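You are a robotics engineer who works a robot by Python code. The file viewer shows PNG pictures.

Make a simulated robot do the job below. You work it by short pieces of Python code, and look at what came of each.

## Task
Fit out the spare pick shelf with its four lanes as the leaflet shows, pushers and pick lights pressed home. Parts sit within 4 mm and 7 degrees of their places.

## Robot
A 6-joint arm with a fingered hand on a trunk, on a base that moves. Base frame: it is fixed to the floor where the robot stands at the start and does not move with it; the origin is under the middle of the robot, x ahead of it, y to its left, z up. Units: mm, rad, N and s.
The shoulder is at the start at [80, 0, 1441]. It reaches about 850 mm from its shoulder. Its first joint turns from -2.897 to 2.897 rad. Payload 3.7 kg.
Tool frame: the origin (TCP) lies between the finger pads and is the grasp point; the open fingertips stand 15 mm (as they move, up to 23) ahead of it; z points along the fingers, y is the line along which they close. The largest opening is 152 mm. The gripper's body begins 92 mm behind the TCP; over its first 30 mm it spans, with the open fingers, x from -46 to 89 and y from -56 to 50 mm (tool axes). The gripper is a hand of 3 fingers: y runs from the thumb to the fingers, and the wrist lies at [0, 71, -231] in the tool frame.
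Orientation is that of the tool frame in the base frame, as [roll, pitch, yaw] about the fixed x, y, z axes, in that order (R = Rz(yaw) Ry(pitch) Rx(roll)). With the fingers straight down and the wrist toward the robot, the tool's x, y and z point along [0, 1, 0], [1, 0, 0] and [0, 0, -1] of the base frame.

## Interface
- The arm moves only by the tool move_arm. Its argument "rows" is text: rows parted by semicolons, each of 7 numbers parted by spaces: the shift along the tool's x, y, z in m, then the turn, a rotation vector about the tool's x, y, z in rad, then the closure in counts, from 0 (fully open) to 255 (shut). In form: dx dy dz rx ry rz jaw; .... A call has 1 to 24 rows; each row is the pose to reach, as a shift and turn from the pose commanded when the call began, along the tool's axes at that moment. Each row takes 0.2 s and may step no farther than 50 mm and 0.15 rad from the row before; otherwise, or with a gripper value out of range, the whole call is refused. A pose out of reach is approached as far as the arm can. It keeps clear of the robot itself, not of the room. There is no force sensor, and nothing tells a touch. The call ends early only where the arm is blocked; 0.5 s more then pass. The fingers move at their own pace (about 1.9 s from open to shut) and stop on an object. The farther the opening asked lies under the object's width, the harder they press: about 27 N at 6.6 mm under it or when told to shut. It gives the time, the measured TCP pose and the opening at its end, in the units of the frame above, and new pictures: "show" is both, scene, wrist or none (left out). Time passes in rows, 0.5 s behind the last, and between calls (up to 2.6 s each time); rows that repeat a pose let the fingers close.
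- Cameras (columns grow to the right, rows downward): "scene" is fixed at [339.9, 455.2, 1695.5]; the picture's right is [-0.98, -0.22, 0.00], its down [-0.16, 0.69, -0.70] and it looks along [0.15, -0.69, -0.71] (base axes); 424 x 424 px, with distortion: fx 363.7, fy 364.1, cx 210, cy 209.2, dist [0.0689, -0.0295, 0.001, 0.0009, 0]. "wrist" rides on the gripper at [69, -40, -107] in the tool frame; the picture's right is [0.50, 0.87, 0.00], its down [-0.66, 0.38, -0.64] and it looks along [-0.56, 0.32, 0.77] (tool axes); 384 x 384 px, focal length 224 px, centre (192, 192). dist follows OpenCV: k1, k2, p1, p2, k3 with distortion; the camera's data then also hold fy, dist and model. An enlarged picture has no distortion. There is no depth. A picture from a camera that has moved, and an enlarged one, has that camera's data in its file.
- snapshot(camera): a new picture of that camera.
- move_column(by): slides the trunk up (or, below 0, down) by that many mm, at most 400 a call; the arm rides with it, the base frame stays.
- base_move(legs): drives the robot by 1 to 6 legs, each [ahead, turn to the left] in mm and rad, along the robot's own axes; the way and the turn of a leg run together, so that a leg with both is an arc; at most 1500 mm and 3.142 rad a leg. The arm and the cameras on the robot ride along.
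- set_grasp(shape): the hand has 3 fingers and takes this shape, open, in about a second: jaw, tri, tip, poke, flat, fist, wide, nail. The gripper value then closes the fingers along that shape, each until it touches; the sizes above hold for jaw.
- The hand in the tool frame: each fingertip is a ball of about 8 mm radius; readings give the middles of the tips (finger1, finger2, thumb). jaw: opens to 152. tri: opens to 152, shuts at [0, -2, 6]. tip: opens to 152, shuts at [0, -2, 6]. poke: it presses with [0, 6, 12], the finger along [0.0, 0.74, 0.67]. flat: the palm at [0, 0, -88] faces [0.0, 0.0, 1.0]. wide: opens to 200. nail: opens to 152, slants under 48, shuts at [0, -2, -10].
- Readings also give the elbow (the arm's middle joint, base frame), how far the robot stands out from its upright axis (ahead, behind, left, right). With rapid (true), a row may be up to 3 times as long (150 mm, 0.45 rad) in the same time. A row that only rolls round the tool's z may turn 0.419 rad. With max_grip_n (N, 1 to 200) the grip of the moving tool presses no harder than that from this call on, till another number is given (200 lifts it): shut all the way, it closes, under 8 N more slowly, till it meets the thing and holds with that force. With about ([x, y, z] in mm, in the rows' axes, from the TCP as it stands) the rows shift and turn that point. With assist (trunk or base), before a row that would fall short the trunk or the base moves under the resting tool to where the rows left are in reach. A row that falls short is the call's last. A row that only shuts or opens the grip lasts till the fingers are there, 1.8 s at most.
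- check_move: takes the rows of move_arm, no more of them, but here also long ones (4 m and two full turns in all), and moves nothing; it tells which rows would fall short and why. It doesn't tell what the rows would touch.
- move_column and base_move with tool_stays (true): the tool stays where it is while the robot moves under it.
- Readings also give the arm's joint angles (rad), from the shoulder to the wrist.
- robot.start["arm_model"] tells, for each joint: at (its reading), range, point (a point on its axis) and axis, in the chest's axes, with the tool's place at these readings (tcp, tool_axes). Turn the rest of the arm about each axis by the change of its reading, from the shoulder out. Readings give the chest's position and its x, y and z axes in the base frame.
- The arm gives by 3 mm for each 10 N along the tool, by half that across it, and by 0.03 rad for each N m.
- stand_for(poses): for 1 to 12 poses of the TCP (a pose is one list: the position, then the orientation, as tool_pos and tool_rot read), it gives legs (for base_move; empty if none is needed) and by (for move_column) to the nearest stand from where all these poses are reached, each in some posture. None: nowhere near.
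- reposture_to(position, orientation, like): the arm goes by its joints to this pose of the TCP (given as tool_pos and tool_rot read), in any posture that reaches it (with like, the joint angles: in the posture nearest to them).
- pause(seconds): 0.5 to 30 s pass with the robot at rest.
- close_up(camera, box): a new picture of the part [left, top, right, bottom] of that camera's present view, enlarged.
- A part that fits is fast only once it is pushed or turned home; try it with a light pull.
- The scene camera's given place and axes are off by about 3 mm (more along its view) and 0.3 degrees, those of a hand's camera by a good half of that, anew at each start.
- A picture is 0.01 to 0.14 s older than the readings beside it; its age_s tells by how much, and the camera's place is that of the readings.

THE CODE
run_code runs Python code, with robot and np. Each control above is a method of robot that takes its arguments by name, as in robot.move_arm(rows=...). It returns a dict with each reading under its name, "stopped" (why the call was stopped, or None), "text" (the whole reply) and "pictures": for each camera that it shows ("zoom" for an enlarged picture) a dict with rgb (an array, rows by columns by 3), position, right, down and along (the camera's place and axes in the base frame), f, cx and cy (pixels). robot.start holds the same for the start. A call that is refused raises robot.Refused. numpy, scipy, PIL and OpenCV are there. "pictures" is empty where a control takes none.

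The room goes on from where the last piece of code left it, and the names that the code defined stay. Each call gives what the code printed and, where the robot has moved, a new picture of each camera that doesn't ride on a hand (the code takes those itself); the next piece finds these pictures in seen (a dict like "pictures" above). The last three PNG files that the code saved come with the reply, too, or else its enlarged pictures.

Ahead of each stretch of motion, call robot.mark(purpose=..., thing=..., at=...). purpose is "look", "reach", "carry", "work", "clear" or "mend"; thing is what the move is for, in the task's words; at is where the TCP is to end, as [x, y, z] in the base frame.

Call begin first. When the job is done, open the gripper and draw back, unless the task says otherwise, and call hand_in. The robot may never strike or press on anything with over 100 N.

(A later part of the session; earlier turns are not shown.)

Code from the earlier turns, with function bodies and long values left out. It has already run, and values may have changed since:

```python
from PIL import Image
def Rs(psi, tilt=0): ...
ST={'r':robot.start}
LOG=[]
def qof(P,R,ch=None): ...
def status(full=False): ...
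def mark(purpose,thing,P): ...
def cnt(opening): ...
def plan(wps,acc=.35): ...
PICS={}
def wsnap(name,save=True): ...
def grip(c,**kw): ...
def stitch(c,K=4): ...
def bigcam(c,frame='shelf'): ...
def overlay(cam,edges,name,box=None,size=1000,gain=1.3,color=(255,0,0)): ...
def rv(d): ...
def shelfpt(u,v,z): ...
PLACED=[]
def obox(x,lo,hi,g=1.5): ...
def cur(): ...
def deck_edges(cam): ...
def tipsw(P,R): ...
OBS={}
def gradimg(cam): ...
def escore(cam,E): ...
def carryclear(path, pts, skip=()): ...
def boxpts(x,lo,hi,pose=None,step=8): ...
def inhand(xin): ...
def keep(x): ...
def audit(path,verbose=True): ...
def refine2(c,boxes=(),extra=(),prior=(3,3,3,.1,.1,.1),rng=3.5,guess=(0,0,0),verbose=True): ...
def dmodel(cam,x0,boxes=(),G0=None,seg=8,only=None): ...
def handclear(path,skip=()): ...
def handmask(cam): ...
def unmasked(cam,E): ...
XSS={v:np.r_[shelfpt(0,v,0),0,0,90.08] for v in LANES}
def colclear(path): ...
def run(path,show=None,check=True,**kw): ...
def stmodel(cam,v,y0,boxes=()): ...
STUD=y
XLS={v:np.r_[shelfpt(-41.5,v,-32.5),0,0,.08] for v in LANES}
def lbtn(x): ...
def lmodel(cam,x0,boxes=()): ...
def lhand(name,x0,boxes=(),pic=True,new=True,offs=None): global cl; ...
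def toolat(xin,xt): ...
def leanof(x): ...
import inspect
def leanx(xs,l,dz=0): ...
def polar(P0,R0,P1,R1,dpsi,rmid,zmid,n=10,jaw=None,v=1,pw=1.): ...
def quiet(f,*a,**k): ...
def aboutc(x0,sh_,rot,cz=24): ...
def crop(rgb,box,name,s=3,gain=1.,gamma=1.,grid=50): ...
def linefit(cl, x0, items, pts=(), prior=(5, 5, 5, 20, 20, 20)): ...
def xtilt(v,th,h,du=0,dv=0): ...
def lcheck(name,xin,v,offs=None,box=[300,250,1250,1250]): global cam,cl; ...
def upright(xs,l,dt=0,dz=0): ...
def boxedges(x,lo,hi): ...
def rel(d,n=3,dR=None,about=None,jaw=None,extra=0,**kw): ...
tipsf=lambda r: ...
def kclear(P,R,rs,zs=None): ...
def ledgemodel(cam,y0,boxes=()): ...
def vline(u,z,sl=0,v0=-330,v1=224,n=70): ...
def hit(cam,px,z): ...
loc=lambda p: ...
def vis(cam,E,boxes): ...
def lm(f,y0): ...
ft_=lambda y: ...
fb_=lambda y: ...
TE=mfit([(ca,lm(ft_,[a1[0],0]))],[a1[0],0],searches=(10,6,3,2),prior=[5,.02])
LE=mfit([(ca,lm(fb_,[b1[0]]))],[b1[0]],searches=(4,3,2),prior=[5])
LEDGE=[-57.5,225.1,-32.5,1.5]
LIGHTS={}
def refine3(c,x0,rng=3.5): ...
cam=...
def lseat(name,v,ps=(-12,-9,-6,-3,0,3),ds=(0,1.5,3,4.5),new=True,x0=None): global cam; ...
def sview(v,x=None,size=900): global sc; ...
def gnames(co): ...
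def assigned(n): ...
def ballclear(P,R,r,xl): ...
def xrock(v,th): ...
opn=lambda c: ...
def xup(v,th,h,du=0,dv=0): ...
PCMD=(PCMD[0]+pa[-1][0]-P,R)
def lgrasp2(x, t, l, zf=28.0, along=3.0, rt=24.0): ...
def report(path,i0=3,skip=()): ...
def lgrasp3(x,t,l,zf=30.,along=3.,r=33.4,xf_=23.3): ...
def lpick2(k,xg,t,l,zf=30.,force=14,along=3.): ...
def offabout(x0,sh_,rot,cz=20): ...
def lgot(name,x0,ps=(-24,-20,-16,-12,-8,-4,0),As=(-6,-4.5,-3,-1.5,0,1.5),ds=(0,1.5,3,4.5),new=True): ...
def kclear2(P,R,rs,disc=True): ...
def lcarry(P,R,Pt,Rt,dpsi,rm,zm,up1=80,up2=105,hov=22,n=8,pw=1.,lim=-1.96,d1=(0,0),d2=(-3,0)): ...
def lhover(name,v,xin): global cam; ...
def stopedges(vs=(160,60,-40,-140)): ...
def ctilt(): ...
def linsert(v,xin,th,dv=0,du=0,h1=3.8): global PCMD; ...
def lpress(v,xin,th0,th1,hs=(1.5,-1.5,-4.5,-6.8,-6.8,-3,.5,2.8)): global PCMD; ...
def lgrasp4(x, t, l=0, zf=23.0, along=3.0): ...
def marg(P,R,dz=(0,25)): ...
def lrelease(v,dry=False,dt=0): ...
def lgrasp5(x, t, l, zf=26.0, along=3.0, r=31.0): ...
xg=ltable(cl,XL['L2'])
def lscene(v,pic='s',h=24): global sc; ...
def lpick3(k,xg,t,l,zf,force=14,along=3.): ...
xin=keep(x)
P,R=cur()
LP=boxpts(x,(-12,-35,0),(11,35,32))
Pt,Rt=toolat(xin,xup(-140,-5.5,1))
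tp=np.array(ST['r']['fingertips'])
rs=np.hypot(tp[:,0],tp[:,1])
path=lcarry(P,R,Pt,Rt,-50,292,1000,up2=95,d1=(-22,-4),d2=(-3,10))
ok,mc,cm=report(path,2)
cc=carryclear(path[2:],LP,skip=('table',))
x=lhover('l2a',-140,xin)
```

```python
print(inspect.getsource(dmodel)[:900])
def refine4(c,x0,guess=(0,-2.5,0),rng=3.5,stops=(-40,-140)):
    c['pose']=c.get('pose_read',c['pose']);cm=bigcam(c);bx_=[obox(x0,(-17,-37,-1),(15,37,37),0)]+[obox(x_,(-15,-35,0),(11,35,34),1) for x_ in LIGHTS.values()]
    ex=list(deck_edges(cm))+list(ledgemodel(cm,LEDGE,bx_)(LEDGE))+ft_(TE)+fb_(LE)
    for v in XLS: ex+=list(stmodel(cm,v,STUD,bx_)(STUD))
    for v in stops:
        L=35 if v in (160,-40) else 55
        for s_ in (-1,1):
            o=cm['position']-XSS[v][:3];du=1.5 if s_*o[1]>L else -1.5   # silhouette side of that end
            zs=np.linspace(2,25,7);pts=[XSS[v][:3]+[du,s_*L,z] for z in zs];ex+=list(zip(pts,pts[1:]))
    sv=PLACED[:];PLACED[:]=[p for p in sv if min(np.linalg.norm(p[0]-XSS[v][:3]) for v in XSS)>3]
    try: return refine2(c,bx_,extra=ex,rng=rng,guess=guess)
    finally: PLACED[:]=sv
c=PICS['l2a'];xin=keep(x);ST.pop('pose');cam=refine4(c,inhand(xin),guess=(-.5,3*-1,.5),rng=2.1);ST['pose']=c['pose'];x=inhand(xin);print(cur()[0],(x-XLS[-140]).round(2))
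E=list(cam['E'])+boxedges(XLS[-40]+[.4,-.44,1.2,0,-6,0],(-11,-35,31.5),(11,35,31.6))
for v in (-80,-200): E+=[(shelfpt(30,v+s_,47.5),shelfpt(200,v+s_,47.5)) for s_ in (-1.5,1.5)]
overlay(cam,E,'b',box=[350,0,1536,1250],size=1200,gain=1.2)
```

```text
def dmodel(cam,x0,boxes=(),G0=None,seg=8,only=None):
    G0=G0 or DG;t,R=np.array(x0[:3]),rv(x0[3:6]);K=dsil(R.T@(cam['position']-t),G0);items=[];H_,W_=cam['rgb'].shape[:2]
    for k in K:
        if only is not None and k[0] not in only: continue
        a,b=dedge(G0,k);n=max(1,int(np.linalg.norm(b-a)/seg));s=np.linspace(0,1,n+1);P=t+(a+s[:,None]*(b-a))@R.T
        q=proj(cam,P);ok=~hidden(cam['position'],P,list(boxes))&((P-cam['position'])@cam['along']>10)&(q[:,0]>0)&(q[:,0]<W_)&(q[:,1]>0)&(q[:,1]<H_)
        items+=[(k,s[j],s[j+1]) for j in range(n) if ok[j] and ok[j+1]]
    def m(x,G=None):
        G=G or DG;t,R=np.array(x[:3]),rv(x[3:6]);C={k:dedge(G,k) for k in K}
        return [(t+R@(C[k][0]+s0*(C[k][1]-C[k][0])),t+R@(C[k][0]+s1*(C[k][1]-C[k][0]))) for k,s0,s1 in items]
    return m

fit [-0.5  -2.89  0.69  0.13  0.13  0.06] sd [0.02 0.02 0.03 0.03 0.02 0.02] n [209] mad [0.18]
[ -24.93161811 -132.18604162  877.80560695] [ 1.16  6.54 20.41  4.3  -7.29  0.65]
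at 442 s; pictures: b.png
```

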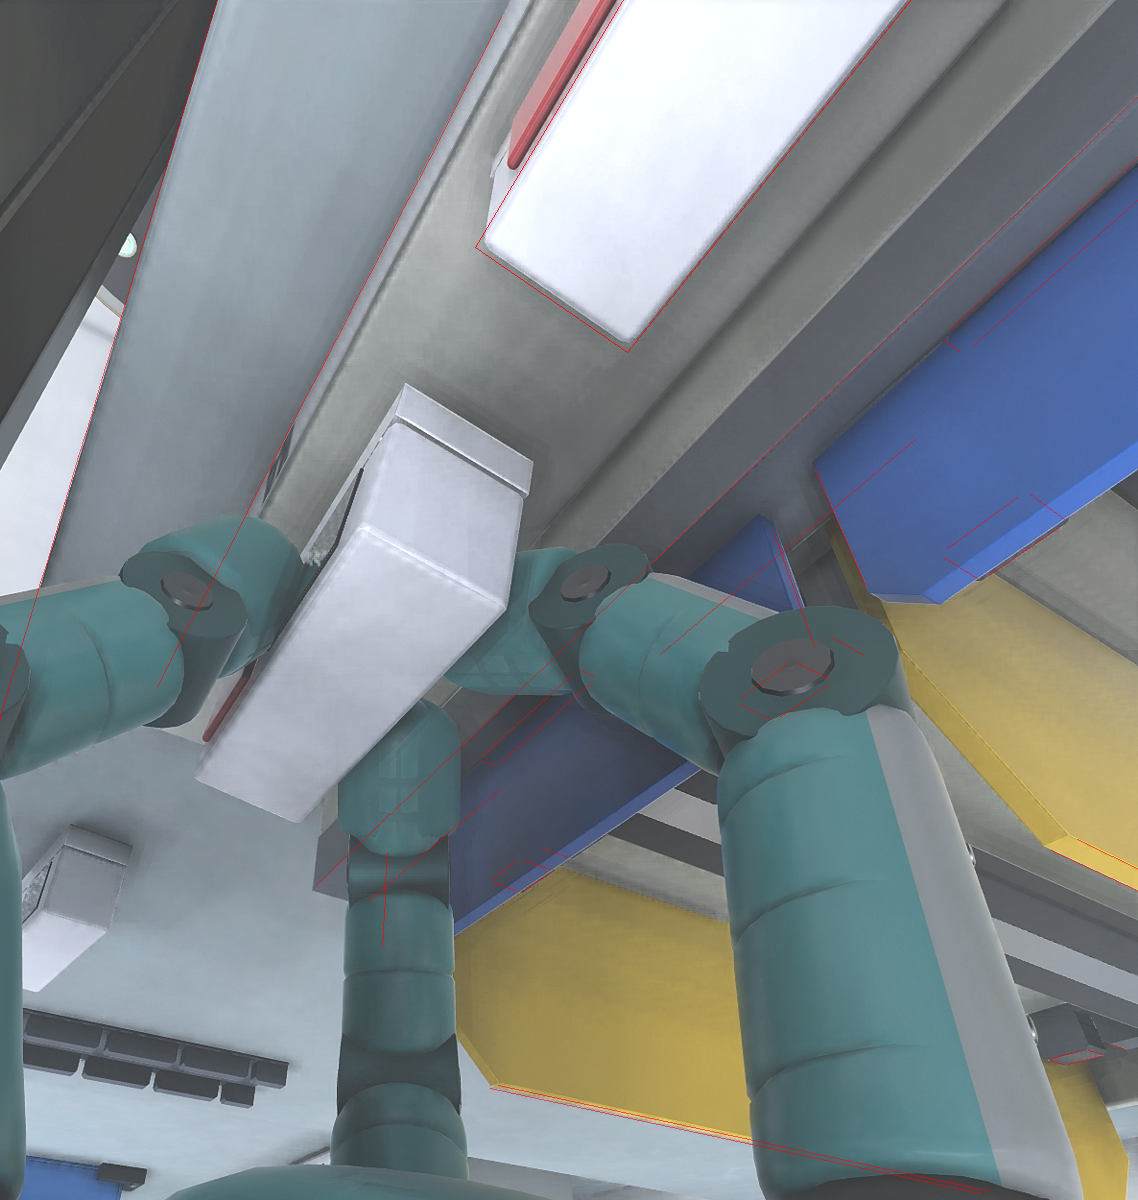

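```python
tp=np.array(ST['r']['fingertips']);rs=np.hypot(tp[:,0],tp[:,1]);print(rs)
for th in (4,5,6,7,8):
    Pt,Rt=toolat(xin,xup(-140,-th,11*np.sin(np.radians(th))));print(th,Pt.round(1),Rt[:,2].round(2),marg(Pt,Rt),kclear2(Pt,Rt,rs),kclear2(Pt,Rt,rs,False),round(quiet(colclear,[(Pt,Rt,cnt(30))])))
Pt,Rt=toolat(xin,xup(-140,-6,1.1));sv=PCMD;PCMD=(Pt+[0,0,2.5],Rt)
for dt in (0,-4,-7):
    pa=lrelease(-140,True,dt);colclear(pa);handclear(pa,skip=('table','ledge','rail','sp-140'))
PCMD=sv
Image.new('RGB',(8,8)).save('a.png')
```

```text
[15.04559736 13.06981255 26.30076045]
4 [ -24.5 -136.8  857.4] [ 0.01 -0.27 -0.96] B0.09 {-40: -0.2, -140: -2.7, 'rail': -0.5} {-40: -0.2, -140: -2.7, 'rail': 2.5} 36
5 [ -24.9 -136.8  857.7] [ 0.03 -0.27 -0.96] B0.11 {-40: 0.7, -140: -1.8, 'rail': -0.0} {-40: 0.7, -140: -1.8, 'rail': 3.3} 34
6 [ -25.4 -136.8  858. ] [ 0.04 -0.27 -0.96] B0.12 {-40: 1.6, -140: -0.8, 'rail': 0.5} {-40: 1.6, -140: -0.8, 'rail': 4.2} 33
7 [ -25.9 -136.8  858.3] [ 0.06 -0.27 -0.96] B0.13 {-40: 2.4, -140: -0.6, 'rail': 1.3} {-40: 2.4, -140: 0.1, 'rail': 5.0} 32
8 [ -26.4 -136.8  858.6] [ 0.08 -0.27 -0.96] B0.15 {-40: 3.2, -140: -0.6, 'rail': 2.2} {-40: 3.2, -140: 1.1, 'rail': 5.8} 31
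{-40: 1.1, -140: -0.5, 'rail': 0.5} {-40: -1.0, -140: 0.3, 'rail': -0.2} {-40: -0.9, -140: 2.7, 'rail': 2.5} {-40: -0.6, -140: 3.9, 'rail': 3.0} {-40: -0.6, -140: 3.9, 'rail': 3.0} [[21.9, 30.0, 22.1], [18.0, -22.5, 36.4], [-26.1, 4.3, 18.8]]
rows 5 min margin 0.21 at 0 elbow min 1.97 body 80 at 0 max dq 0.10 zmin 858 end q [-1.78 -0.4   0.    2.    0.52 -1.71  1.94]
hand to column 18
hand clearance [('sp-40', (-4, 0, 2)), ('shelf', (5, 4, 0)), ('dv-80', (7, 0, 2)), ('li-40', (17, 4, 1))]
{-40: 1.0, -140: -0.4, 'rail': 0.3} {-40: -2.0, -140: 1.0, 'rail': -0.7} {-40: -2.9, -140: 2.8, 'rail': 0.9} {-40: -3.6, -140: 4.1, 'rail': 2.0} {-40: -3.6, -140: 4.1, 'rail': 2.0} [[22.2, 29.6, 20.4], [17.7, -21.8, 38.2], [-26.1, 4.3, 18.8]]
rows 5 min margin 0.20 at 0 elbow min 1.95 body 80 at 0 max dq 0.10 zmin 858 end q [-1.76 -0.36  0.    1.95  0.54 -1.77  1.96]
hand to column 20
hand clearance [('sp-40', (-4, 0, 2)), ('shelf', (4, 4, 0)), ('dv-80', (7, 0, 2)), ('li-40', (16, 4, 1))]
{-40: 0.9, -140: -0.4, 'rail': 0.2} {-40: -2.8, -140: 1.5, 'rail': -0.7} {-40: -4.3, -140: 2.7, 'rail': -0.5} {-40: -4.2, -140: 4.0, 'rail': 0.3} {-40: -4.2, -140: 4.0, 'rail': 0.3} [[22.5, 29.1, 19.1], [17.5, -21.2, 39.6], [-26.1, 4.3, 18.8]]
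rows 5 min margin 0.20 at 0 elbow min 1.91 body 80 at 0 max dq 0.11 zmin 858 end q [-1.75 -0.32  0.    1.91  0.55 -1.81  1.98]
hand to column 20
hand clearance [('sp-40', (-4, 0, 2)), ('shelf', (3, 3, 0)), ('dv-80', (7, 0, 2)), ('li-40', (15, 3, 1))]
at 442 s; pictures: a.png
```

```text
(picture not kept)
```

```python
sv=PCMD;PCMD=(Pt+[0,0,2.5],Rt)
for dt in (4,7):
    pa=lrelease(-140,True,dt);colclear(pa)
PCMD=sv
def lhover(name,v,xin,stops,guess=(-.5,-2.5,.5)):
    global cam
    c=wsnap(name,False);stitch(c);x0=inhand(xin);cam=refine4(c,x0,guess,3.5,stops);ST['pose']=c['pose'];x0=inhand(xin)
    x=lgot(name,x0,ps=(-6,-3,0,3),As=(-3,-1.5,0,1.5),ds=(-3,-1.5,0,1.5),new=False)
    print('TCP',cur()[0].round(2),'light - seat',(x-XLS[v]).round(2),'vs. held before',(x-x0).round(2));return x
def linsert(v,xin,th,dv=0,du=0,h1=3.8):
    global PCMD
    wps=[]
    for h,vv,b_ in ((14,.25,2),(8.4,.1,.5),(h1,.07,0)):
        Pt,Rt=toolat(xin,xup(v,-th,h,du-(.2 if h>7 else -.15),dv));wps.append(dict(P=Pt,R=Rt,v=vv,b=b_))
    pa=plan(wps);assert audit(pa);mark('carry','pick light',Pt);run(pa);status();PCMD=(Pt,Rt);print('chest tilt',ctilt())
linsert(-140,xin,6)
x=lhover('l2b',-140,xin,(-40,-140));print('lag',(cur()[0]-PCMD[0]).round(1))
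overlay(cam,list(cam['E']),'b',box=[350,0,1536,1250],size=900,gain=1.2)
```

```text
{-40: 1.3, -140: -0.6, 'rail': 0.7} {-40: -0.6, -140: -0.5, 'rail': 0.7} {-40: 0.9, -140: 1.3, 'rail': 3.8} {-40: 2.7, -140: 3.5, 'rail': 3.5} {-40: 2.7, -140: 3.5, 'rail': 3.5} [[21.6, 30.3, 23.9], [18.4, -23.1, 34.6], [-26.1, 4.3, 18.9]]
rows 5 min margin 0.21 at 0 elbow min 1.97 body 80 at 0 max dq 0.11 zmin 858 end q [-1.81 -0.45  0.    2.05  0.51 -1.64  1.91]
hand to column 17
{-40: 1.4, -140: -0.6, 'rail': 0.9} {-40: -0.3, -140: -0.9, 'rail': 1.4} {-40: 2.0, -140: 0.8, 'rail': 4.0} {-40: 4.6, -140: 4.3, 'rail': 3.8} {-40: 4.6, -140: 4.3, 'rail': 3.8} [[21.4, 30.5, 25.3], [18.6, -23.4, 33.2], [-26.1, 4.4, 18.9]]
rows 5 min margin 0.22 at 0 elbow min 1.98 body 79 at 0 max dq 0.12 zmin 858 end q [-1.83 -0.49  0.    2.07  0.49 -1.58  1.9 ]
hand to column 17
rows 6 min margin 0.16 at 2 elbow min 1.97 body 77 at 5 max dq 0.03 zmin 861 end q [-1.51 -0.41  0.    1.97  0.65 -1.82  1.68]
t 443.9 stopped None | P [ -26.5 -140.9  863.1] psi 359.31 rx -2.62 tilt 15.25 | open 29.1 q [-1.508, -0.424, 0.0, 1.993, 0.656, -1.819, 1.681]
   S [  22. -233. 1450.] h -1.5 tips [[13.1, 7.4, 3.3], [-11.1, 6.9, 2.5], [-0.2, -26.3, 6.8]]
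chest tilt [ 0.2 -0.2]
fit [-1.63  1.57  1.24  0.17 -0.49  0.13] sd [0.09 0.08 0.05 0.03 0.1  0.02] n [188] mad [0.32]
scores [7.61, 7.61, 7.61, 7.56] [ -32.   -147.98  835.15    0.68   -5.88    0.1 ]
moved in its own frame [0.07 0.16 0.13] [ 0.4  -0.51  0.15]
scores [7.56] [ -32.   -147.98  835.15    0.69   -5.88    0.1 ]
moved in its own frame [0. 0. 0.] [ 0.   -0.    0.01]
lean in hand -3.8 [[17.0, 17.4, 18.5], [16.6, -5.6, 26.0], [-16.8, 4.2, 21.0]]
TCP [ -24.86 -142.45  861.85] light - seat [ 0.3  -5.32  5.15  0.69 -5.88  0.02] vs. held before [ 0.06  0.16  0.14  0.4  -0.51  0.17]
lag [ 0.4 -5.6  1.2]
at 444 s; pictures: scene, a.png, b.png
```

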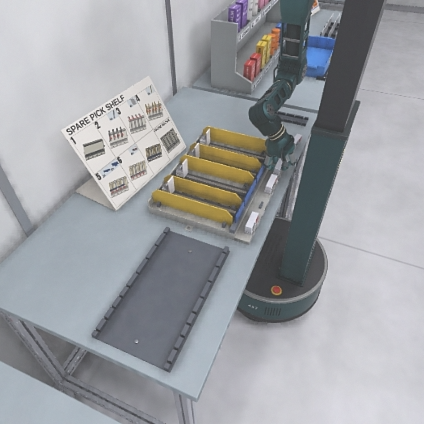

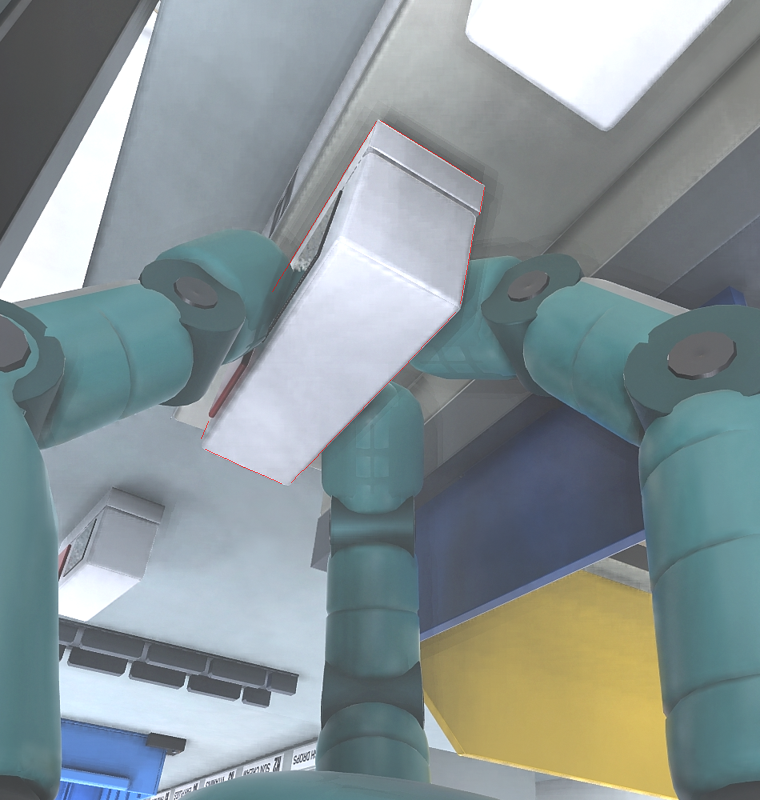

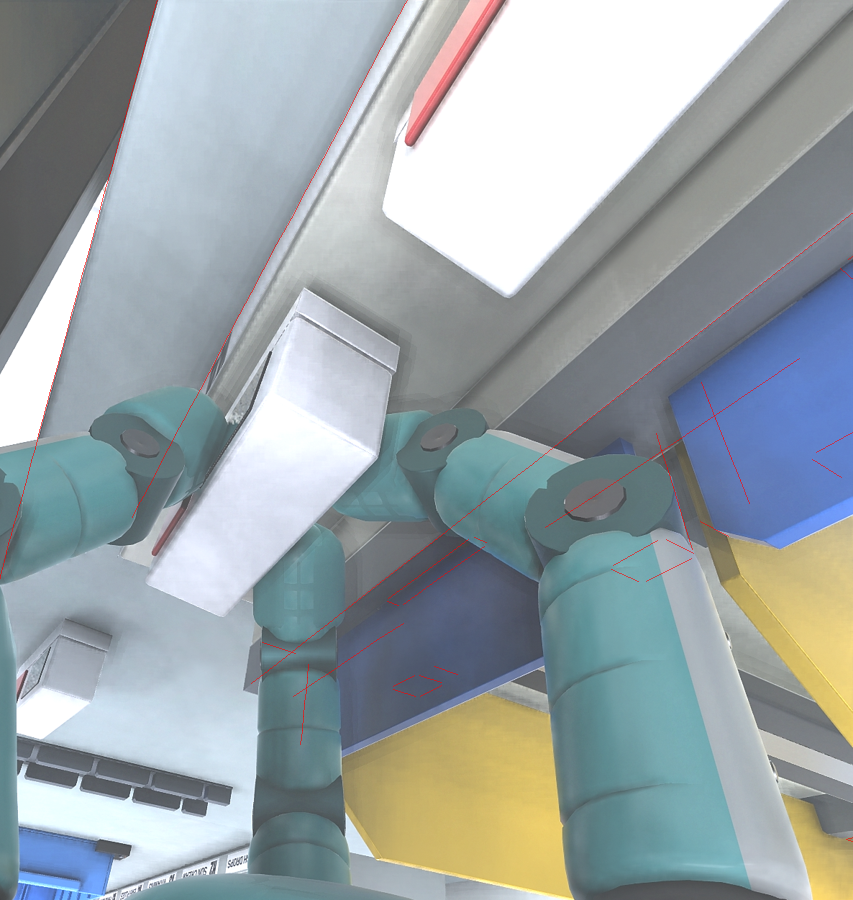

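```python
c=PICS['l2b'];xin2=keep(x);ST.pop('pose');cam=refine4(c,inhand(xin2),guess=(-1.6,-4,1.2),rng=1.4);ST['pose']=c['pose'];x=inhand(xin2);print(cur()[0],(x-XLS[-140]).round(2))
assert abs(x[1]-XLS[-140][1])<1.3
lpress(-140,xin,6,5.3,hs=(1.5,-1.5,-4.5,-6.8,-6.8,-3,.9,3.4))
def lseat(name,v,stops,ps=(-9,-6,-3,0),ds=(0,1.5,3,4.5)):
    global cam
    c=wsnap(name,False);stitch(c);xs=XLS[v].copy();g=c['pose'][0]-PCMD[0]
    cam=refine4(c,leanx(xs,-np.mean(ps),3),guess=(g[0],g[1],g[2]+1),rng=2.1,stops=stops);ST['pose']=c['pose']
    offs=[aboutc(xs,np.array([a,b_,d]),[0,p,w],0)-xs for a in (-1,0,1) for b_ in (-1,0,1) for d in ds for p in ps for w in (-1.5,0,1.5)]
    x=lhand(name,xs,new=False,offs=offs,pic=False);x=lhand(name,x,new=False,offs=[np.zeros(6)])
    print('TCP',cur()[0].round(2),'light - seat',(x-XLS[v]).round(2),'lean in hand',leanof(x));print(((tipsw(*cur())-x[:3])@rv(x[3:])).round(1).tolist());return x
x=lseat('l2c',-140,(-40,-140));print('lag',(cur()[0]-PCMD[0]).round(1));overlay(cam,list(cam['E'])+stopedges((-40,-140)),'b',box=[350,0,1536,1250],size=900,gain=1.2)
```

```text
fit [-1.13 -3.68  0.89  0.11  0.03  0.07] sd [0.02 0.03 0.03 0.03 0.02 0.02] n [189] mad [0.11]
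[ -25.33817779 -137.19128385  862.20386209] [ 0.07 -0.04  5.43  0.75 -6.4   0.08]
t 445.8 stopped None | P [ -27.3 -138.8  860.6] psi 359.58 rx -2.34 tilt 15.25 | open 30.4 q [-1.504, -0.419, 0.0, 1.981, 0.656, -1.82, 1.669]
   S [  23. -232. 1449.] h -1.5 tips [[11.9, 7.9, 1.8], [-10.6, 6.0, 1.8], [0.9, -26.8, 6.6]]
chest tilt [0.1 0.6]
fit [-2.11 -2.71  1.14  0.16  0.13 -0.06] sd [0.02 0.02 0.03 0.03 0.02 0.02] n [171] mad [0.06]
scores [7.57, 7.28, 7.12, 5.25] [ -31.26 -143.34  833.13   -2.44  -11.26    0.76]
moved in its own frame [ 1.04 -0.68  3.13] [ -2.45 -11.26   0.68]
scores [6.61] [ -32.15 -142.54  833.72   -1.26  -10.54    0.08]
moved in its own frame [-0.75  0.78  0.79] [ 1.11  0.73 -0.78]
TCP [ -25.17 -136.07  859.46] light - seat [  0.15   0.12   3.72  -1.26 -10.54  -0.  ] lean in hand -7.9
[[18.8, 17.0, 18.4], [17.6, -4.8, 24.2], [-15.9, 5.3, 21.4]]
lag [-0.2  0.7 -0.7]
at 446 s; pictures: scene, a.png, b.png
```

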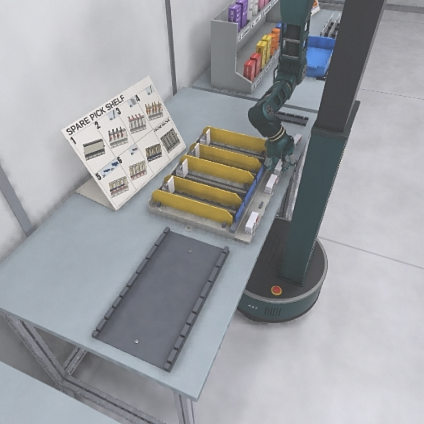

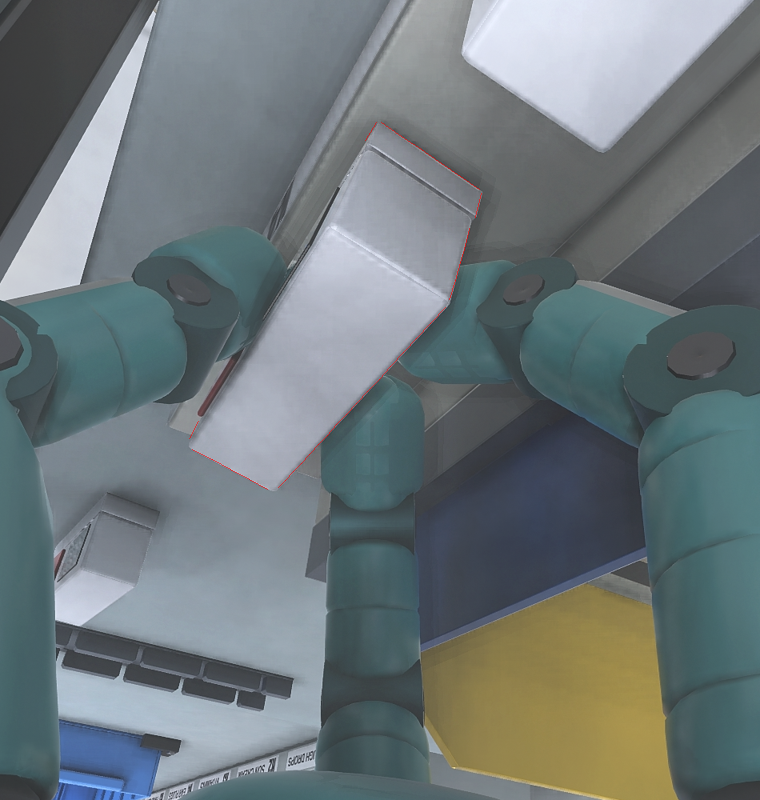

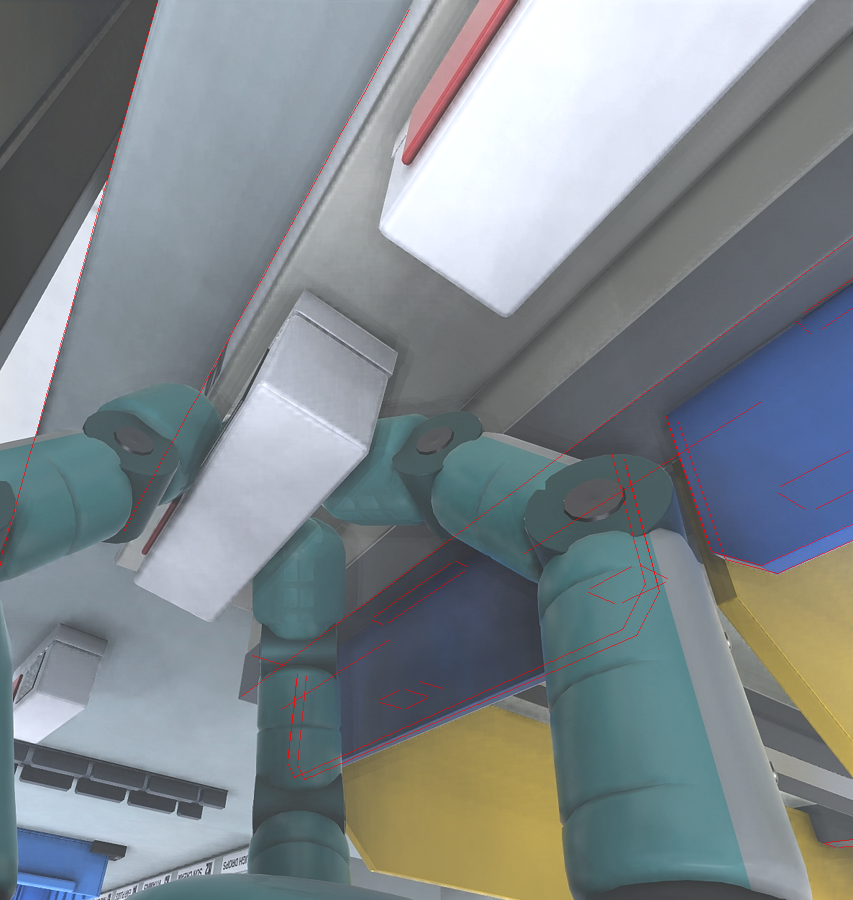

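```python
tp=np.array(ST['r']['fingertips']);rs=np.hypot(tp[:,0],tp[:,1]);P,R=cur();print(kclear2(P,R,rs),kclear2(P,R,rs,False))
th=P+R@tp[2];pa=[]
for du,l,o in ((0,1,29),(-1,4.5,37),(-2.2,8,44),(-3,10,48),(-3,10,48)):
    D=rv([0,-l,0])@rv([7*l/10,0,0]);pa.append((th+D@(P-th)+[du,0,0],D@R,cnt(o)));r__=o/2+8 if o>30 else 15
    print(kclear2(*pa[-1][:2],(r__,r__,max(r__,27))),(((pa[-1][0]+tipsf(r__)@pa[-1][1].T)-x[:3])@rv(x[3:])).round(1).tolist())
audit(pa);colclear(pa)
for v in (-140,-40):
  for l in (0,4,8):
    print(v,l,[(t,marg(XLS[v][:3]+[2,0,44],rv([0,-l,0])@Rs(0,t),dz=(0,18))) for t in (0,5,10,15,20)])
Image.new('RGB',(8,8)).save('a.png')
```

```text
{-40: 1.6, -140: -0.6, 'rail': 1.8} {-40: 1.6, -140: -0.6, 'rail': 5.1}
{-40: 1.9, -140: -0.2, 'rail': 2.0} [[17.9, 16.7, 14.0], [18.4, -8.5, 20.0], [-4.2, 4.3, 19.7]]
{-40: -1.2, -140: 1.1, 'rail': 2.7} [[23.1, 26.5, 14.4], [23.1, -18.6, 23.2], [-16.6, 4.4, 21.3]]
{-40: 2.8, -140: 3.5, 'rail': 4.1} [[24.1, 29.5, 17.5], [23.4, -21.9, 25.3], [-21.2, 4.4, 21.5]]
{-40: 5.9, -140: 6.1, 'rail': 4.6} [[24.5, 31.2, 19.6], [23.4, -23.8, 26.5], [-24.0, 4.5, 21.5]]
{-40: 5.9, -140: 6.1, 'rail': 4.6} [[24.5, 31.2, 19.6], [23.4, -23.8, 26.5], [-24.0, 4.5, 21.5]]
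rows 5 min margin 0.21 at 0 elbow min 1.99 body 80 at 0 max dq 0.12 zmin 860 end q [-1.84 -0.49  0.    2.08  0.5  -1.58  1.9 ]
hand to column 17
-140 0 [(0, 'B-0.06'), (5, 'B0.01'), (10, 'B0.07'), (15, 'B0.08'), (20, 'B0.03')]
-140 4 [(0, 'B-0.07'), (5, 'B0.00'), (10, 'B0.07'), (15, 'B0.13'), (20, 'B0.07')]
-140 8 [(0, 'B-0.06'), (5, 'B0.00'), (10, 'B0.07'), (15, 'B0.14'), (20, 'B0.11')]
-40 0 [(0, 'B0.24'), (5, 'B0.18'), (10, 'B0.11'), (15, 'B0.06'), (20, 'B0.02')]
-40 4 [(0, 'B0.27'), (5, 'B0.21'), (10, 'B0.14'), (15, 'B0.08'), (20, 'B0.04')]
-40 8 [(0, 'B0.27'), (5, 'B0.23'), (10, 'B0.16'), (15, 'B0.10'), (20, 'B0.05')]
at 446 s; pictures: a.png
```

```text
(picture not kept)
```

```python
mark('clear','pick light',pa[-1][0]);run(pa);status();tp=np.array(ST['r']['fingertips']);assert np.hypot(tp[:,0],tp[:,1]).min()>27
ST['pose']=pa[-1][:2];P,R=cur();RT=rv([0,-3,0])@Rs(0.08,12)
Ph=XLS[-140][:3]+[-4,1,58]
wps=[dict(P=P+[-2,0,25],jaw=cnt(47),v=.45,b=4),dict(P=Ph,R=RT,jaw=cnt(1),v=.35)]
pa=plan(wps);pa+=pa[-1:];assert audit(pa) and colclear(pa)>10
xt=np.r_[XLS[-140][:3]+[0,0,4],0,-14,0]
for p,r,j in pa: print(p.round(1),j,ballclear(p,r,opn(j)/2+8,x),ballclear(p,r,opn(j)/2+8,xt),kclear2(p,r,[opn(j)/2+8]*3))
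Image.new('RGB',(8,8)).save('a.png')
```

```text
t 447.3 stopped None | P [ -30.6 -141.5  867.2] psi 358.98 rx -11.92 tilt 8.40 | open 50.0 q [-1.831, -0.506, 0.0, 2.096, 0.508, -1.578, 1.895]
   S [  21. -233. 1450.] h -1.5 tips [[26.8, 14.8, 5.4], [-28.5, 16.6, 5.6], [-0.1, -34.6, 6.4]]
rows 7 min margin 0.21 at 5 elbow min 2.11 body 86 at 5 max dq 0.07 zmin 872 end q [-1.59 -0.47  0.    2.13  0.67 -1.8   1.75]
hand to column 16
[ -30.5 -137.   871.8] 175 [6.2 5.8 4.1] [7.8 7.7 2.2] {'rail': 5.7}
[ -32.2 -137.3  888.8] 180 [12.5 16.9 10.6] [13.  17.9  9.9] {}
[ -33.3 -138.5  888.7] 201 [ 8.9 13.9  9.7] [ 9.2 14.6  9.5] {}
[ -34.5 -139.8  888.4] 222 [ 6.6 11.3  9.5] [ 6.4 11.6  9.7] {}
[ -35.7 -141.   888.1] 243 [6.  9.5 9.6] [5.3 9.3 9.5] {}
[ -36.3 -141.7  888. ] 253 [6.3 9.1 9.4] [5.4 8.5 9.2] {}
[ -36.3 -141.7  888. ] 253 [6.3 9.1 9.4] [5.4 8.5 9.2] {}
at 447 s; pictures: scene, a.png
```

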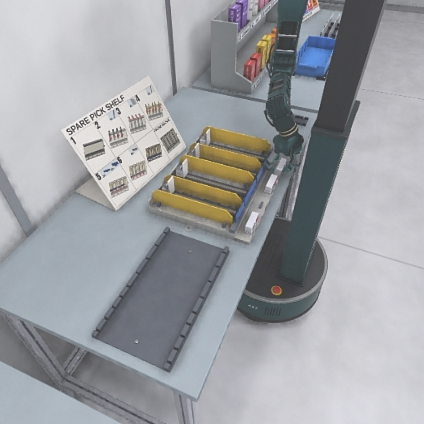

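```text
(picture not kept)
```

```python
PCMD=cur();ST.pop('pose');x=lseat('l2d',-140,(-40,-140),ps=(-18,-15,-12,-9,-6),ds=(1.5,3,4.5,6));ST['pose']=PCMD
print(ballclear(*pa[0][:2],32,x),ballclear(*pa[1][:2],32,x))
```

```text
fit [-0.75 -2.06  2.71 -0.03  0.08  0.05] sd [0.03 0.02 0.03 0.03 0.04 0.02] n [208] mad [0.12]
scores [4.93, 4.81, 4.66, 4.61] [ -31.   -143.81  832.38   -0.56   -7.29   -0.45]
moved in its own frame [ 1.3  -1.16  2.38] [-0.56 -7.29 -0.53]
scores [5.32] [ -31.11 -143.89  832.74   -0.64   -7.6    -0.45]
moved in its own frame [-0.06 -0.08  0.37] [-0.08 -0.31  0.01]
TCP [ -29.88 -139.39  864.49] light - seat [ 1.2  -1.23  2.74 -0.64 -7.6  -0.53] lean in hand 4.3
[[21.1, 29.8, 23.5], [21.7, -25.0, 31.0], [-28.6, 3.6, 22.4]]
[3.6 4.6 6.7] [12.  18.  13.5]
at 447 s; pictures: a.png
```

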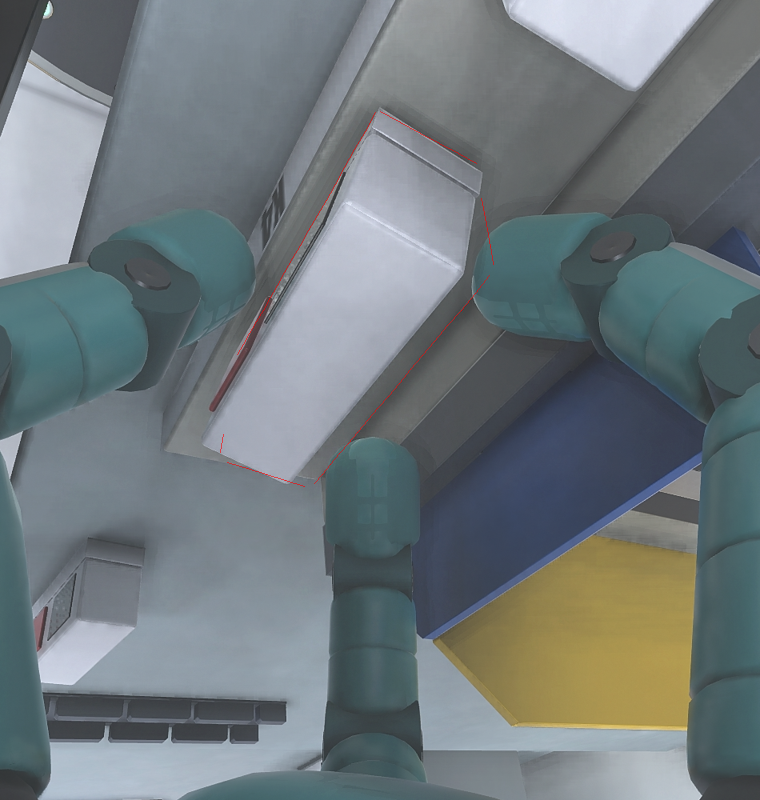

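```python
def lbest(name,v,ps,ds=(0,1.5,3,4.5,6)):
    cl_=handmask(bigcam(PICS[name]));gradimg(cl_);best=[]
    for p in ps:
        x0=xup(v,p,3);m=lmodel(cl_,x0);A=unmasked(cl_,m(x0))
        for a in (-1.5,-.75,0,.75,1.5):
            for b_ in (-.7,0,.7):
                for d in ds: best.append((escore(cl_,A+[a,b_,d-3]),a,b_,d,p))
    s_,a,b_,d,p=max(best);x=xup(v,p,d,a,b_)
    for i in range(2): x=quiet(lhand,name,x,new=False,offs=[np.zeros(6)])
    print('score %.1f'%s_,'TCP',PICS[name]['pose'][0].round(2),'light - seat',(x-XLS[v]).round(2));return x
x=lbest('l2d',-140,np.arange(-22,-5,1.5));print(((PICS['l2d']['pose'][0]+np.array(PICS['l2d']['tips'])@PICS['l2d']['pose'][1].T-x[:3])@rv(x[3:])).round(1))
print([ballclear(*p[:2],opn(p[2])/2+8,x) for p in pa])
```

```text
score 7.5 TCP [ -29.88 -139.39  864.49] light - seat [  1.08  -0.09   3.82   2.1  -17.92   0.14]
[[ 24.9  29.4  16.8]
 [ 26.6 -24.9  26.8]
 [-24.4   3.8  25.9]]
[array([8.5, 8.9, 1.2]), array([13.3, 19.1, 10.4]), array([ 9.4, 15.6, 10.4]), array([ 6.5, 12.4, 10.5]), array([ 5.2,  9.7, 10. ]), array([5.2, 8.8, 9.6]), array([5.2, 8.8, 9.6])]
at 447 s; pictures: a.png
```

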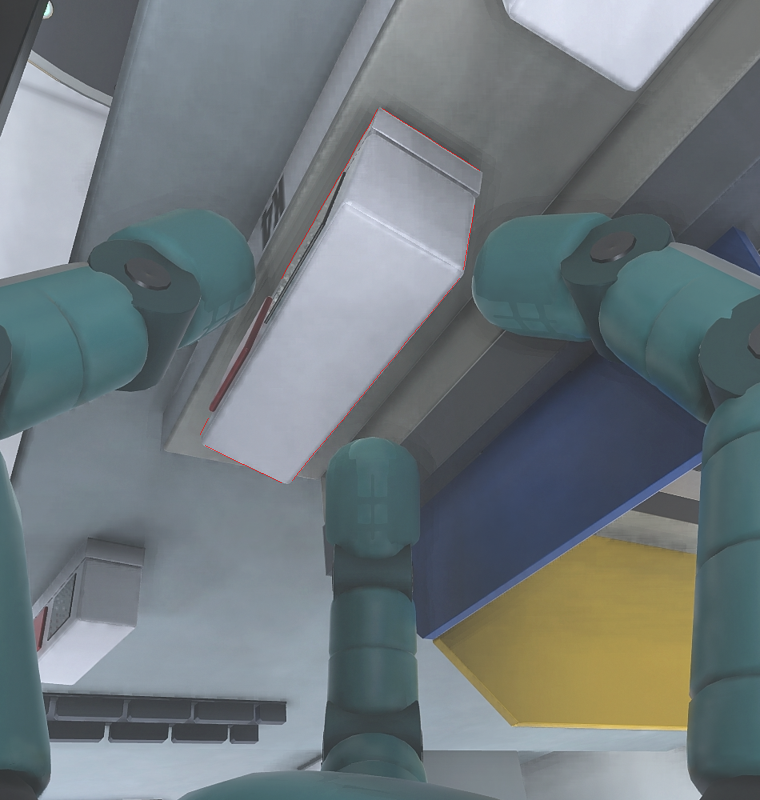

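```python
ST['pose']=PICS['l2d']['pose'];P,R=cur();Ph=np.array([-41.5,XLS[-140][1]+1,889.])
wps=[dict(P=P+[-5,0,23],R=rv([0,3,0])@R,jaw=cnt(48),v=.45,b=3),dict(P=Ph,R=RT,jaw=cnt(1),v=.3)]
pa=plan(wps);pa+=pa[-1:];assert audit(pa) and colclear(pa)>10
for p,r,j in pa: print(p.round(1),j,ballclear(p,r,opn(j)/2+8,x),kclear2(p,r,[opn(j)/2+8]*3))
mark('mend','pick light',Ph);run(pa,max_grip_n=25);status();PCMD=pa[-1][:2]
def lstate(name,v,stops,ps):
    global cam
    c=wsnap(name,False);stitch(c);g=c['pose'][0]-PCMD[0]
    cam=refine4(c,xup(v,np.mean(ps),3),guess=g,rng=2.1,stops=stops);ST['pose']=c['pose'];x=lbest(name,v,ps)
    print('tips in light',((tipsw(*cur())-x[:3])@rv(x[3:])).round(1).tolist(),'lag',(cur()[0]-PCMD[0]).round(1),'chest',ctilt());return x
x=lstate('l2e',-140,(-40,-140),np.arange(-22,-5,1.5))
```

```text
rows 7 min margin 0.23 at 5 elbow min 2.11 body 90 at 5 max dq 0.06 zmin 870 end q [-1.63 -0.47  0.    2.13  0.67 -1.78  1.78]
hand to column 16
[ -31.2 -139.4  870.4] 174 [7.5 7.6 2.5] {'rail': 5.8}
[ -34.5 -139.4  885.7] 174 [ 9.6 15.4 11.9] {}
[ -36.6 -140.   887.9] 195 [ 6.9 13.9 12.6] {}
[ -38.6 -140.7  888.3] 218 [ 4.9 11.7 12.3] {}
[ -40.5 -141.3  888.8] 241 [ 5.7 10.6 12.4] {}
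[ -41.5 -141.7  889. ] 253 [ 7.1 10.6 12.2] {}
[ -41.5 -141.7  889. ] 253 [ 7.1 10.6 12.2] {}
t 449.2 stopped None | P [ -42.7 -143.9  892. ] psi 0.10 rx -2.49 tilt 12.04 | open 7.6 q [-1.623, -0.482, 0.0, 2.143, 0.679, -1.785, 1.782]
   S [  22. -233. 1450.] h -1.5 tips [[12.1, 6.9, 6.6], [-11.3, 7.2, 7.2], [0.7, -12.2, 5.3]]
fit [-0.96 -1.85  2.49 -0.26  0.25  0.03] sd [0.03 0.04 0.04 0.03 0.02 0.02] n [224] mad [0.38]
score 6.8 TCP [ -41.71 -142.08  889.52] light - seat [  0.76  -0.59   3.65   3.16 -17.54   0.25]
tips in light [[11.5, 14.2, 45.2], [12.9, -8.5, 50.4], [-6.0, 3.7, 54.2]] lag [-0.2 -0.4  0.5] chest [0. 0.]
at 449 s; pictures: scene, a.png
```

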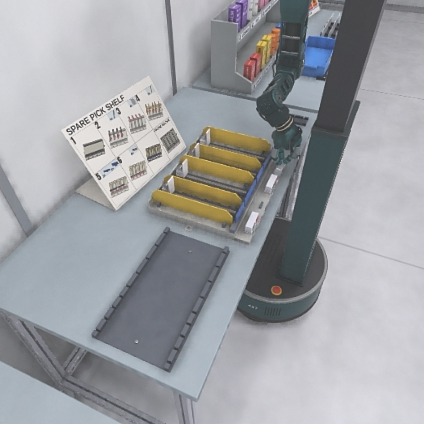

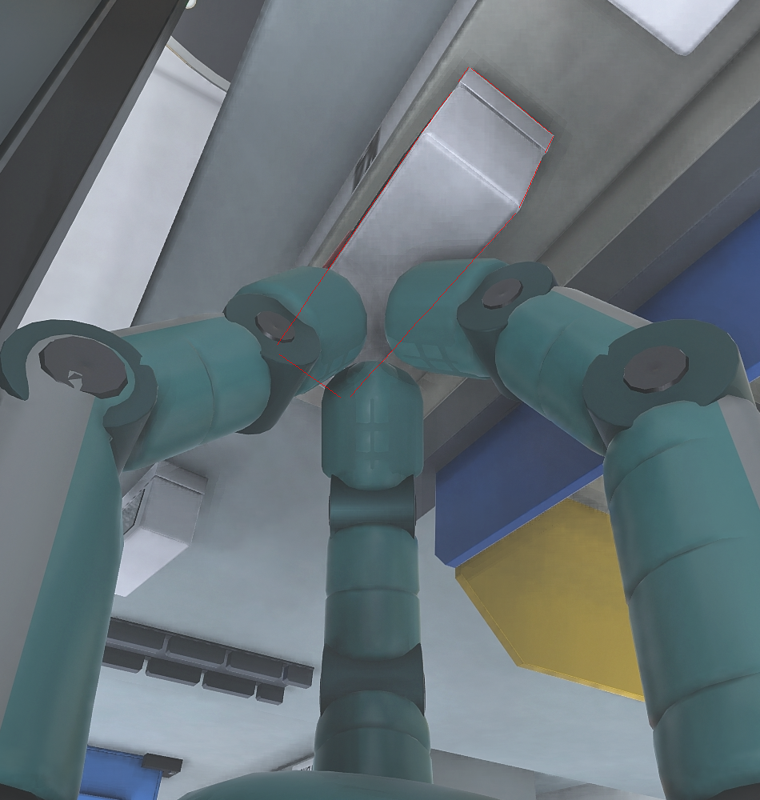

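```python
r=robot.snapshot(camera='wrist');print({k:v for k,v in r.items() if k not in('pictures',)})
c=wsnap('tmp',False);stitch(c)
Image.fromarray(np.hstack([bigcam(PICS['l2e'])['rgb'][300:950,500:1050],bigcam(c)['rgb'][300:950,500:1050]])).save('a.png')
print([(l['opening'],l['fingertips']) for l in LOG if l.get('opening',99)<9][:12])
```

```text
{'stopped': None, 'text': 'taken', 'taken': ''}
[(7.4, [[6.3, 3.8, 4.3], [-6.9, 3.7, 3.5], [0.1, -10.6, 6.2]]), (8.0, [[6.3, 3.8, 4.3], [-6.9, 3.7, 3.5], [0.1, -10.6, 6.2]]), (8.4, [[6.3, 3.8, 4.3], [-6.9, 3.7, 3.5], [0.1, -10.6, 6.2]]), (7.7, [[11.1, 6.4, 6.3], [-9.2, 4.7, 7.1], [-0.1, -14.5, 5.7]]), (6.4, [[6.7, 2.2, 4.7], [-6.5, 3.1, 4.7], [0.0, -12.4, 5.7]]), (6.6, [[6.7, 2.2, 4.7], [-6.5, 3.1, 4.7], [-0.4, -12.4, 4.8]]), (7.6, [[6.4, 2.8, 4.0], [-6.5, 3.1, 4.7], [-0.4, -12.4, 4.8]]), (7.7, [[6.4, 2.8, 4.0], [-6.5, 3.1, 4.7], [-0.4, -11.4, 4.9]]), (7.7, [[6.4, 2.8, 4.0], [-6.5, 3.1, 4.7], [-0.4, -11.4, 4.9]]), (7.7, [[6.4, 2.8, 4.0], [-6.5, 3.1, 4.7], [-0.4, -11.4, 4.9]]), (7.7, [[6.4, 2.8, 4.0], [-6.5, 3.1, 4.7], [-0.4, -11.4, 4.9]]), (8.8, [[6.4, 2.8, 4.0], [-4.6, 3.0, 4.3], [-0.4, -11.4, 4.9]])]
at 449 s; pictures: a.png
```

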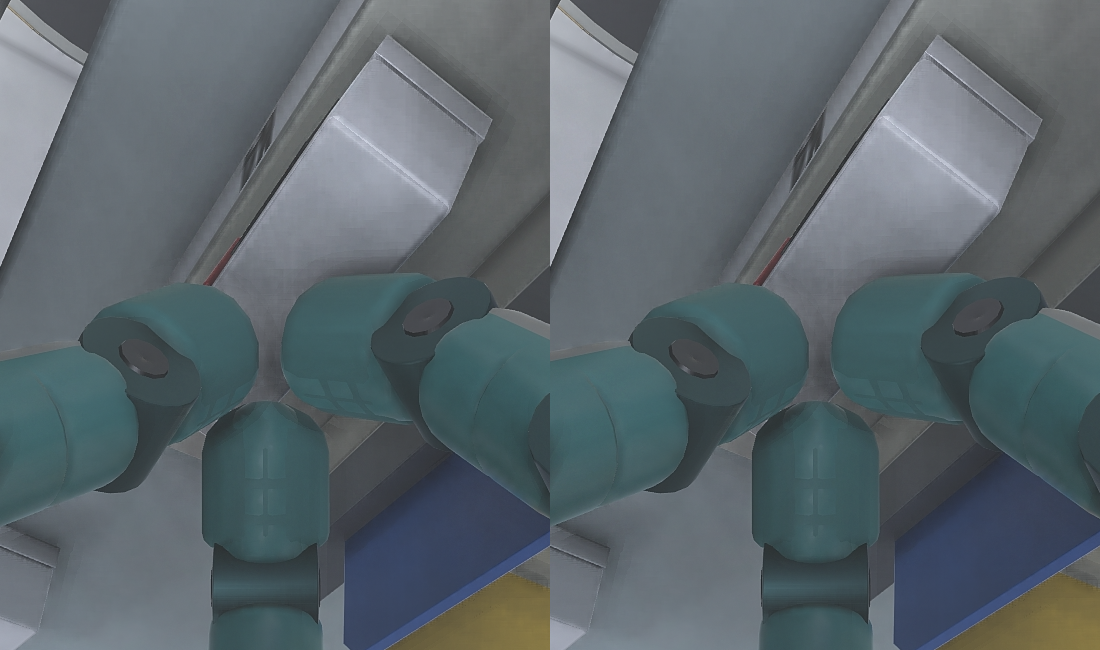

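```python
v0=XLS[-140][1];o1=RT@[7,4,5];print(o1,RT@[-7,4,5],RT@[0,-8,5])
pts=[(-36,v0+7,881),(-37,v0+4,880),(-37.2,v0+3.5,877.5),(-37.2,v0+3.5,875),(-36.6,v0+3.5,873.7),(-34.4,v0+3.5,874),(-31.6,v0+3.5,874.3),(-29,v0+3.5,874.3),(-28,v0+3.5,874.2)]
pa=[(np.array(p)-o1,RT,255) for p in pts];assert audit(pa) and colclear(pa)>10;print(kclear2(*pa[-1][:2],(9,9,9)))
mark('work','pick light',pa[-1][0]);run(pa);status();PCMD=pa[-1][:2]
x=lstate('l2f',-140,(-40,-140),np.arange(-18,12,1.5));sview(-140,x)
```

```text
[ 4.31854685  5.81305414 -6.12850346] [ 4.18530356 -7.88099892 -3.2207282 ] [-7.73161753 -1.05072754 -5.30264669]
rows 9 min margin 0.21 at 8 elbow min 2.10 body 82 at 8 max dq 0.02 zmin 880 end q [-1.56 -0.48  0.    2.1   0.66 -1.79  1.71]
hand to column 22
{}
t 451.5 stopped None | P [ -33.6 -147.4  885.4] psi 0.10 rx -2.99 tilt 12.05 | open 0.0 q [-1.566, -0.487, 0.0, 2.122, 0.661, -1.805, 1.721]
   S [  21. -233. 1450.] h -1.5 tips [[4.8, 2.9, 6.7], [-5.4, 2.4, 6.0], [0.0, -6.2, 5.5]]
fit [-1.01 -3.85  1.64  0.23  0.1   0.05] sd [0.03 0.03 0.04 0.04 0.02 0.02] n [222] mad [0.38]
score 7.3 TCP [ -32.57 -143.56  883.75] light - seat [ 0.77 -0.68  1.15  1.43 -2.23 -0.03]
tips in light [[4.0, 4.2, 45.0], [3.5, -5.6, 48.1], [-5.1, -0.2, 47.1]] lag [-0.2  1.4  3.4] chest [-0.4 -0.3]
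at 452 s; pictures: scene, a.png, s.png
```

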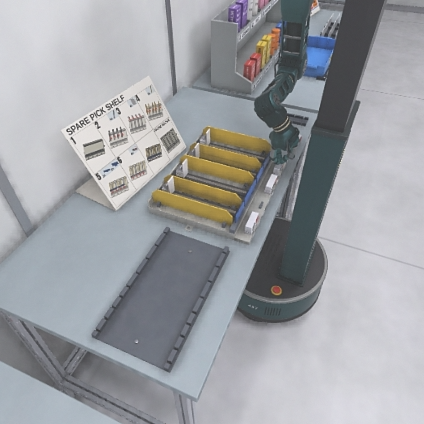

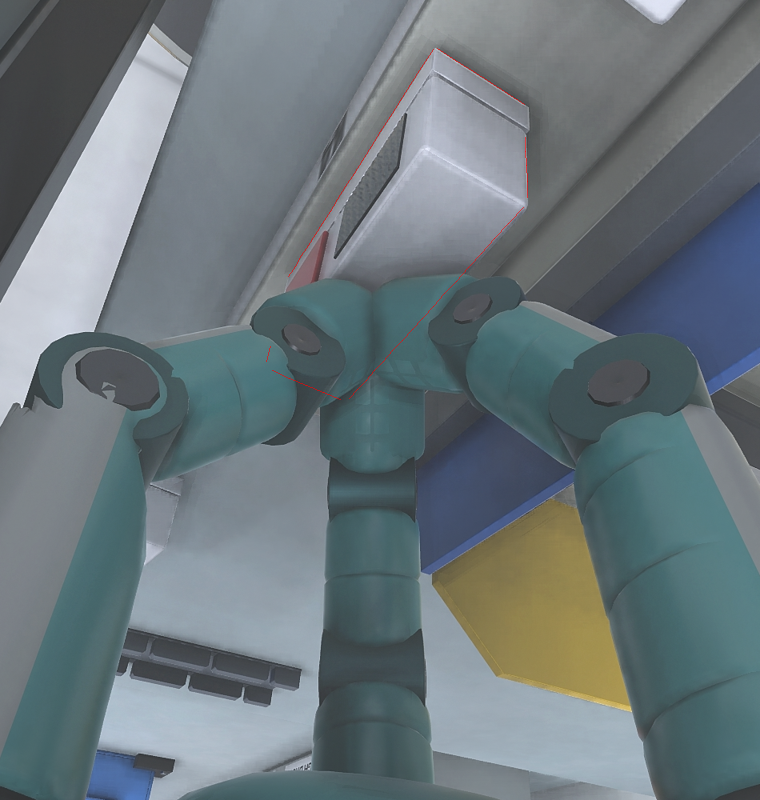

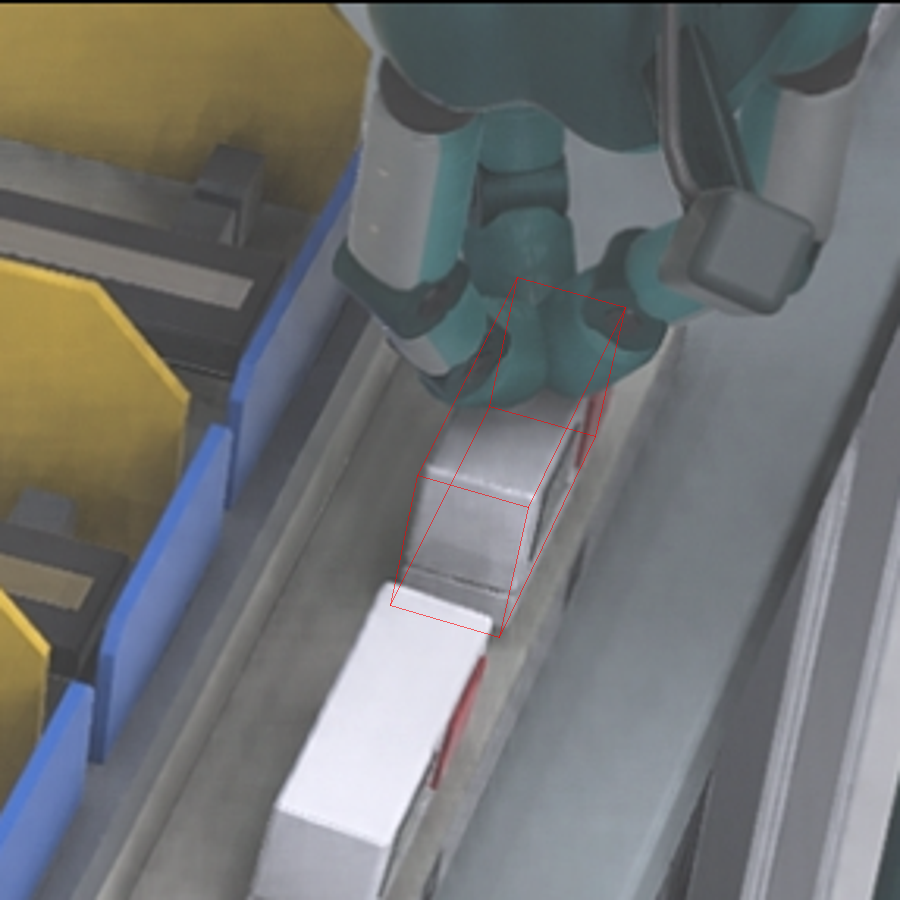

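```python
P,R=PCMD;ST['pose']=PCMD
pa=[(P+np.array([1.2,-1.6,-9.3])*s,R,255) for s in (.25,.55,.85,1)];mark('work','pick light',P);run(pa);status();PCMD=pa[-1][:2]
c=wsnap('l2g_',False);stitch(c);g=c['pose'][0]-PCMD[0]-[0,2,9]
cam=refine4(c,XLS[-140],guess=g,rng=2.1,stops=(-40,-140));ST['pose']=c['pose'];x=lbest('l2g_',-140,np.arange(-6,6,1.5),ds=(0,1,2,3))
print('tips in seat frame',(tipsw(*cur())-XLS[-140][:3]).round(1).tolist(),'lag',(cur()[0]-PCMD[0]).round(1),'chest',ctilt());sview(-140)
```

```text
t 452.5 stopped None | P [ -32.  -145.7  882.3] psi 0.11 rx -2.88 tilt 11.76 | open 0.0 q [-1.557, -0.485, 0.0, 2.11, 0.66, -1.796, 1.703]
   S [  21. -233. 1450.] h -1.5 tips [[4.8, 2.9, 6.7], [-5.4, 2.4, 6.0], [-0.1, -5.0, 6.1]]
fit [-0.07 -3.39  1.58  0.16  0.1   0.09] sd [0.02 0.03 0.04 0.03 0.02 0.02] n [216] mad [0.17]
score 6.5 TCP [ -31.9  -142.29  880.71] light - seat [ 0.62 -0.16 -1.25  0.14  0.21  0.52]
tips in seat frame [[3.7, 3.7, 43.3], [3.1, -6.1, 46.1], [-4.3, -1.0, 44.5]] lag [-0.8  4.3  9.7] chest [-0.4 -0.3]
at 453 s; pictures: scene, a.png, s.png
```

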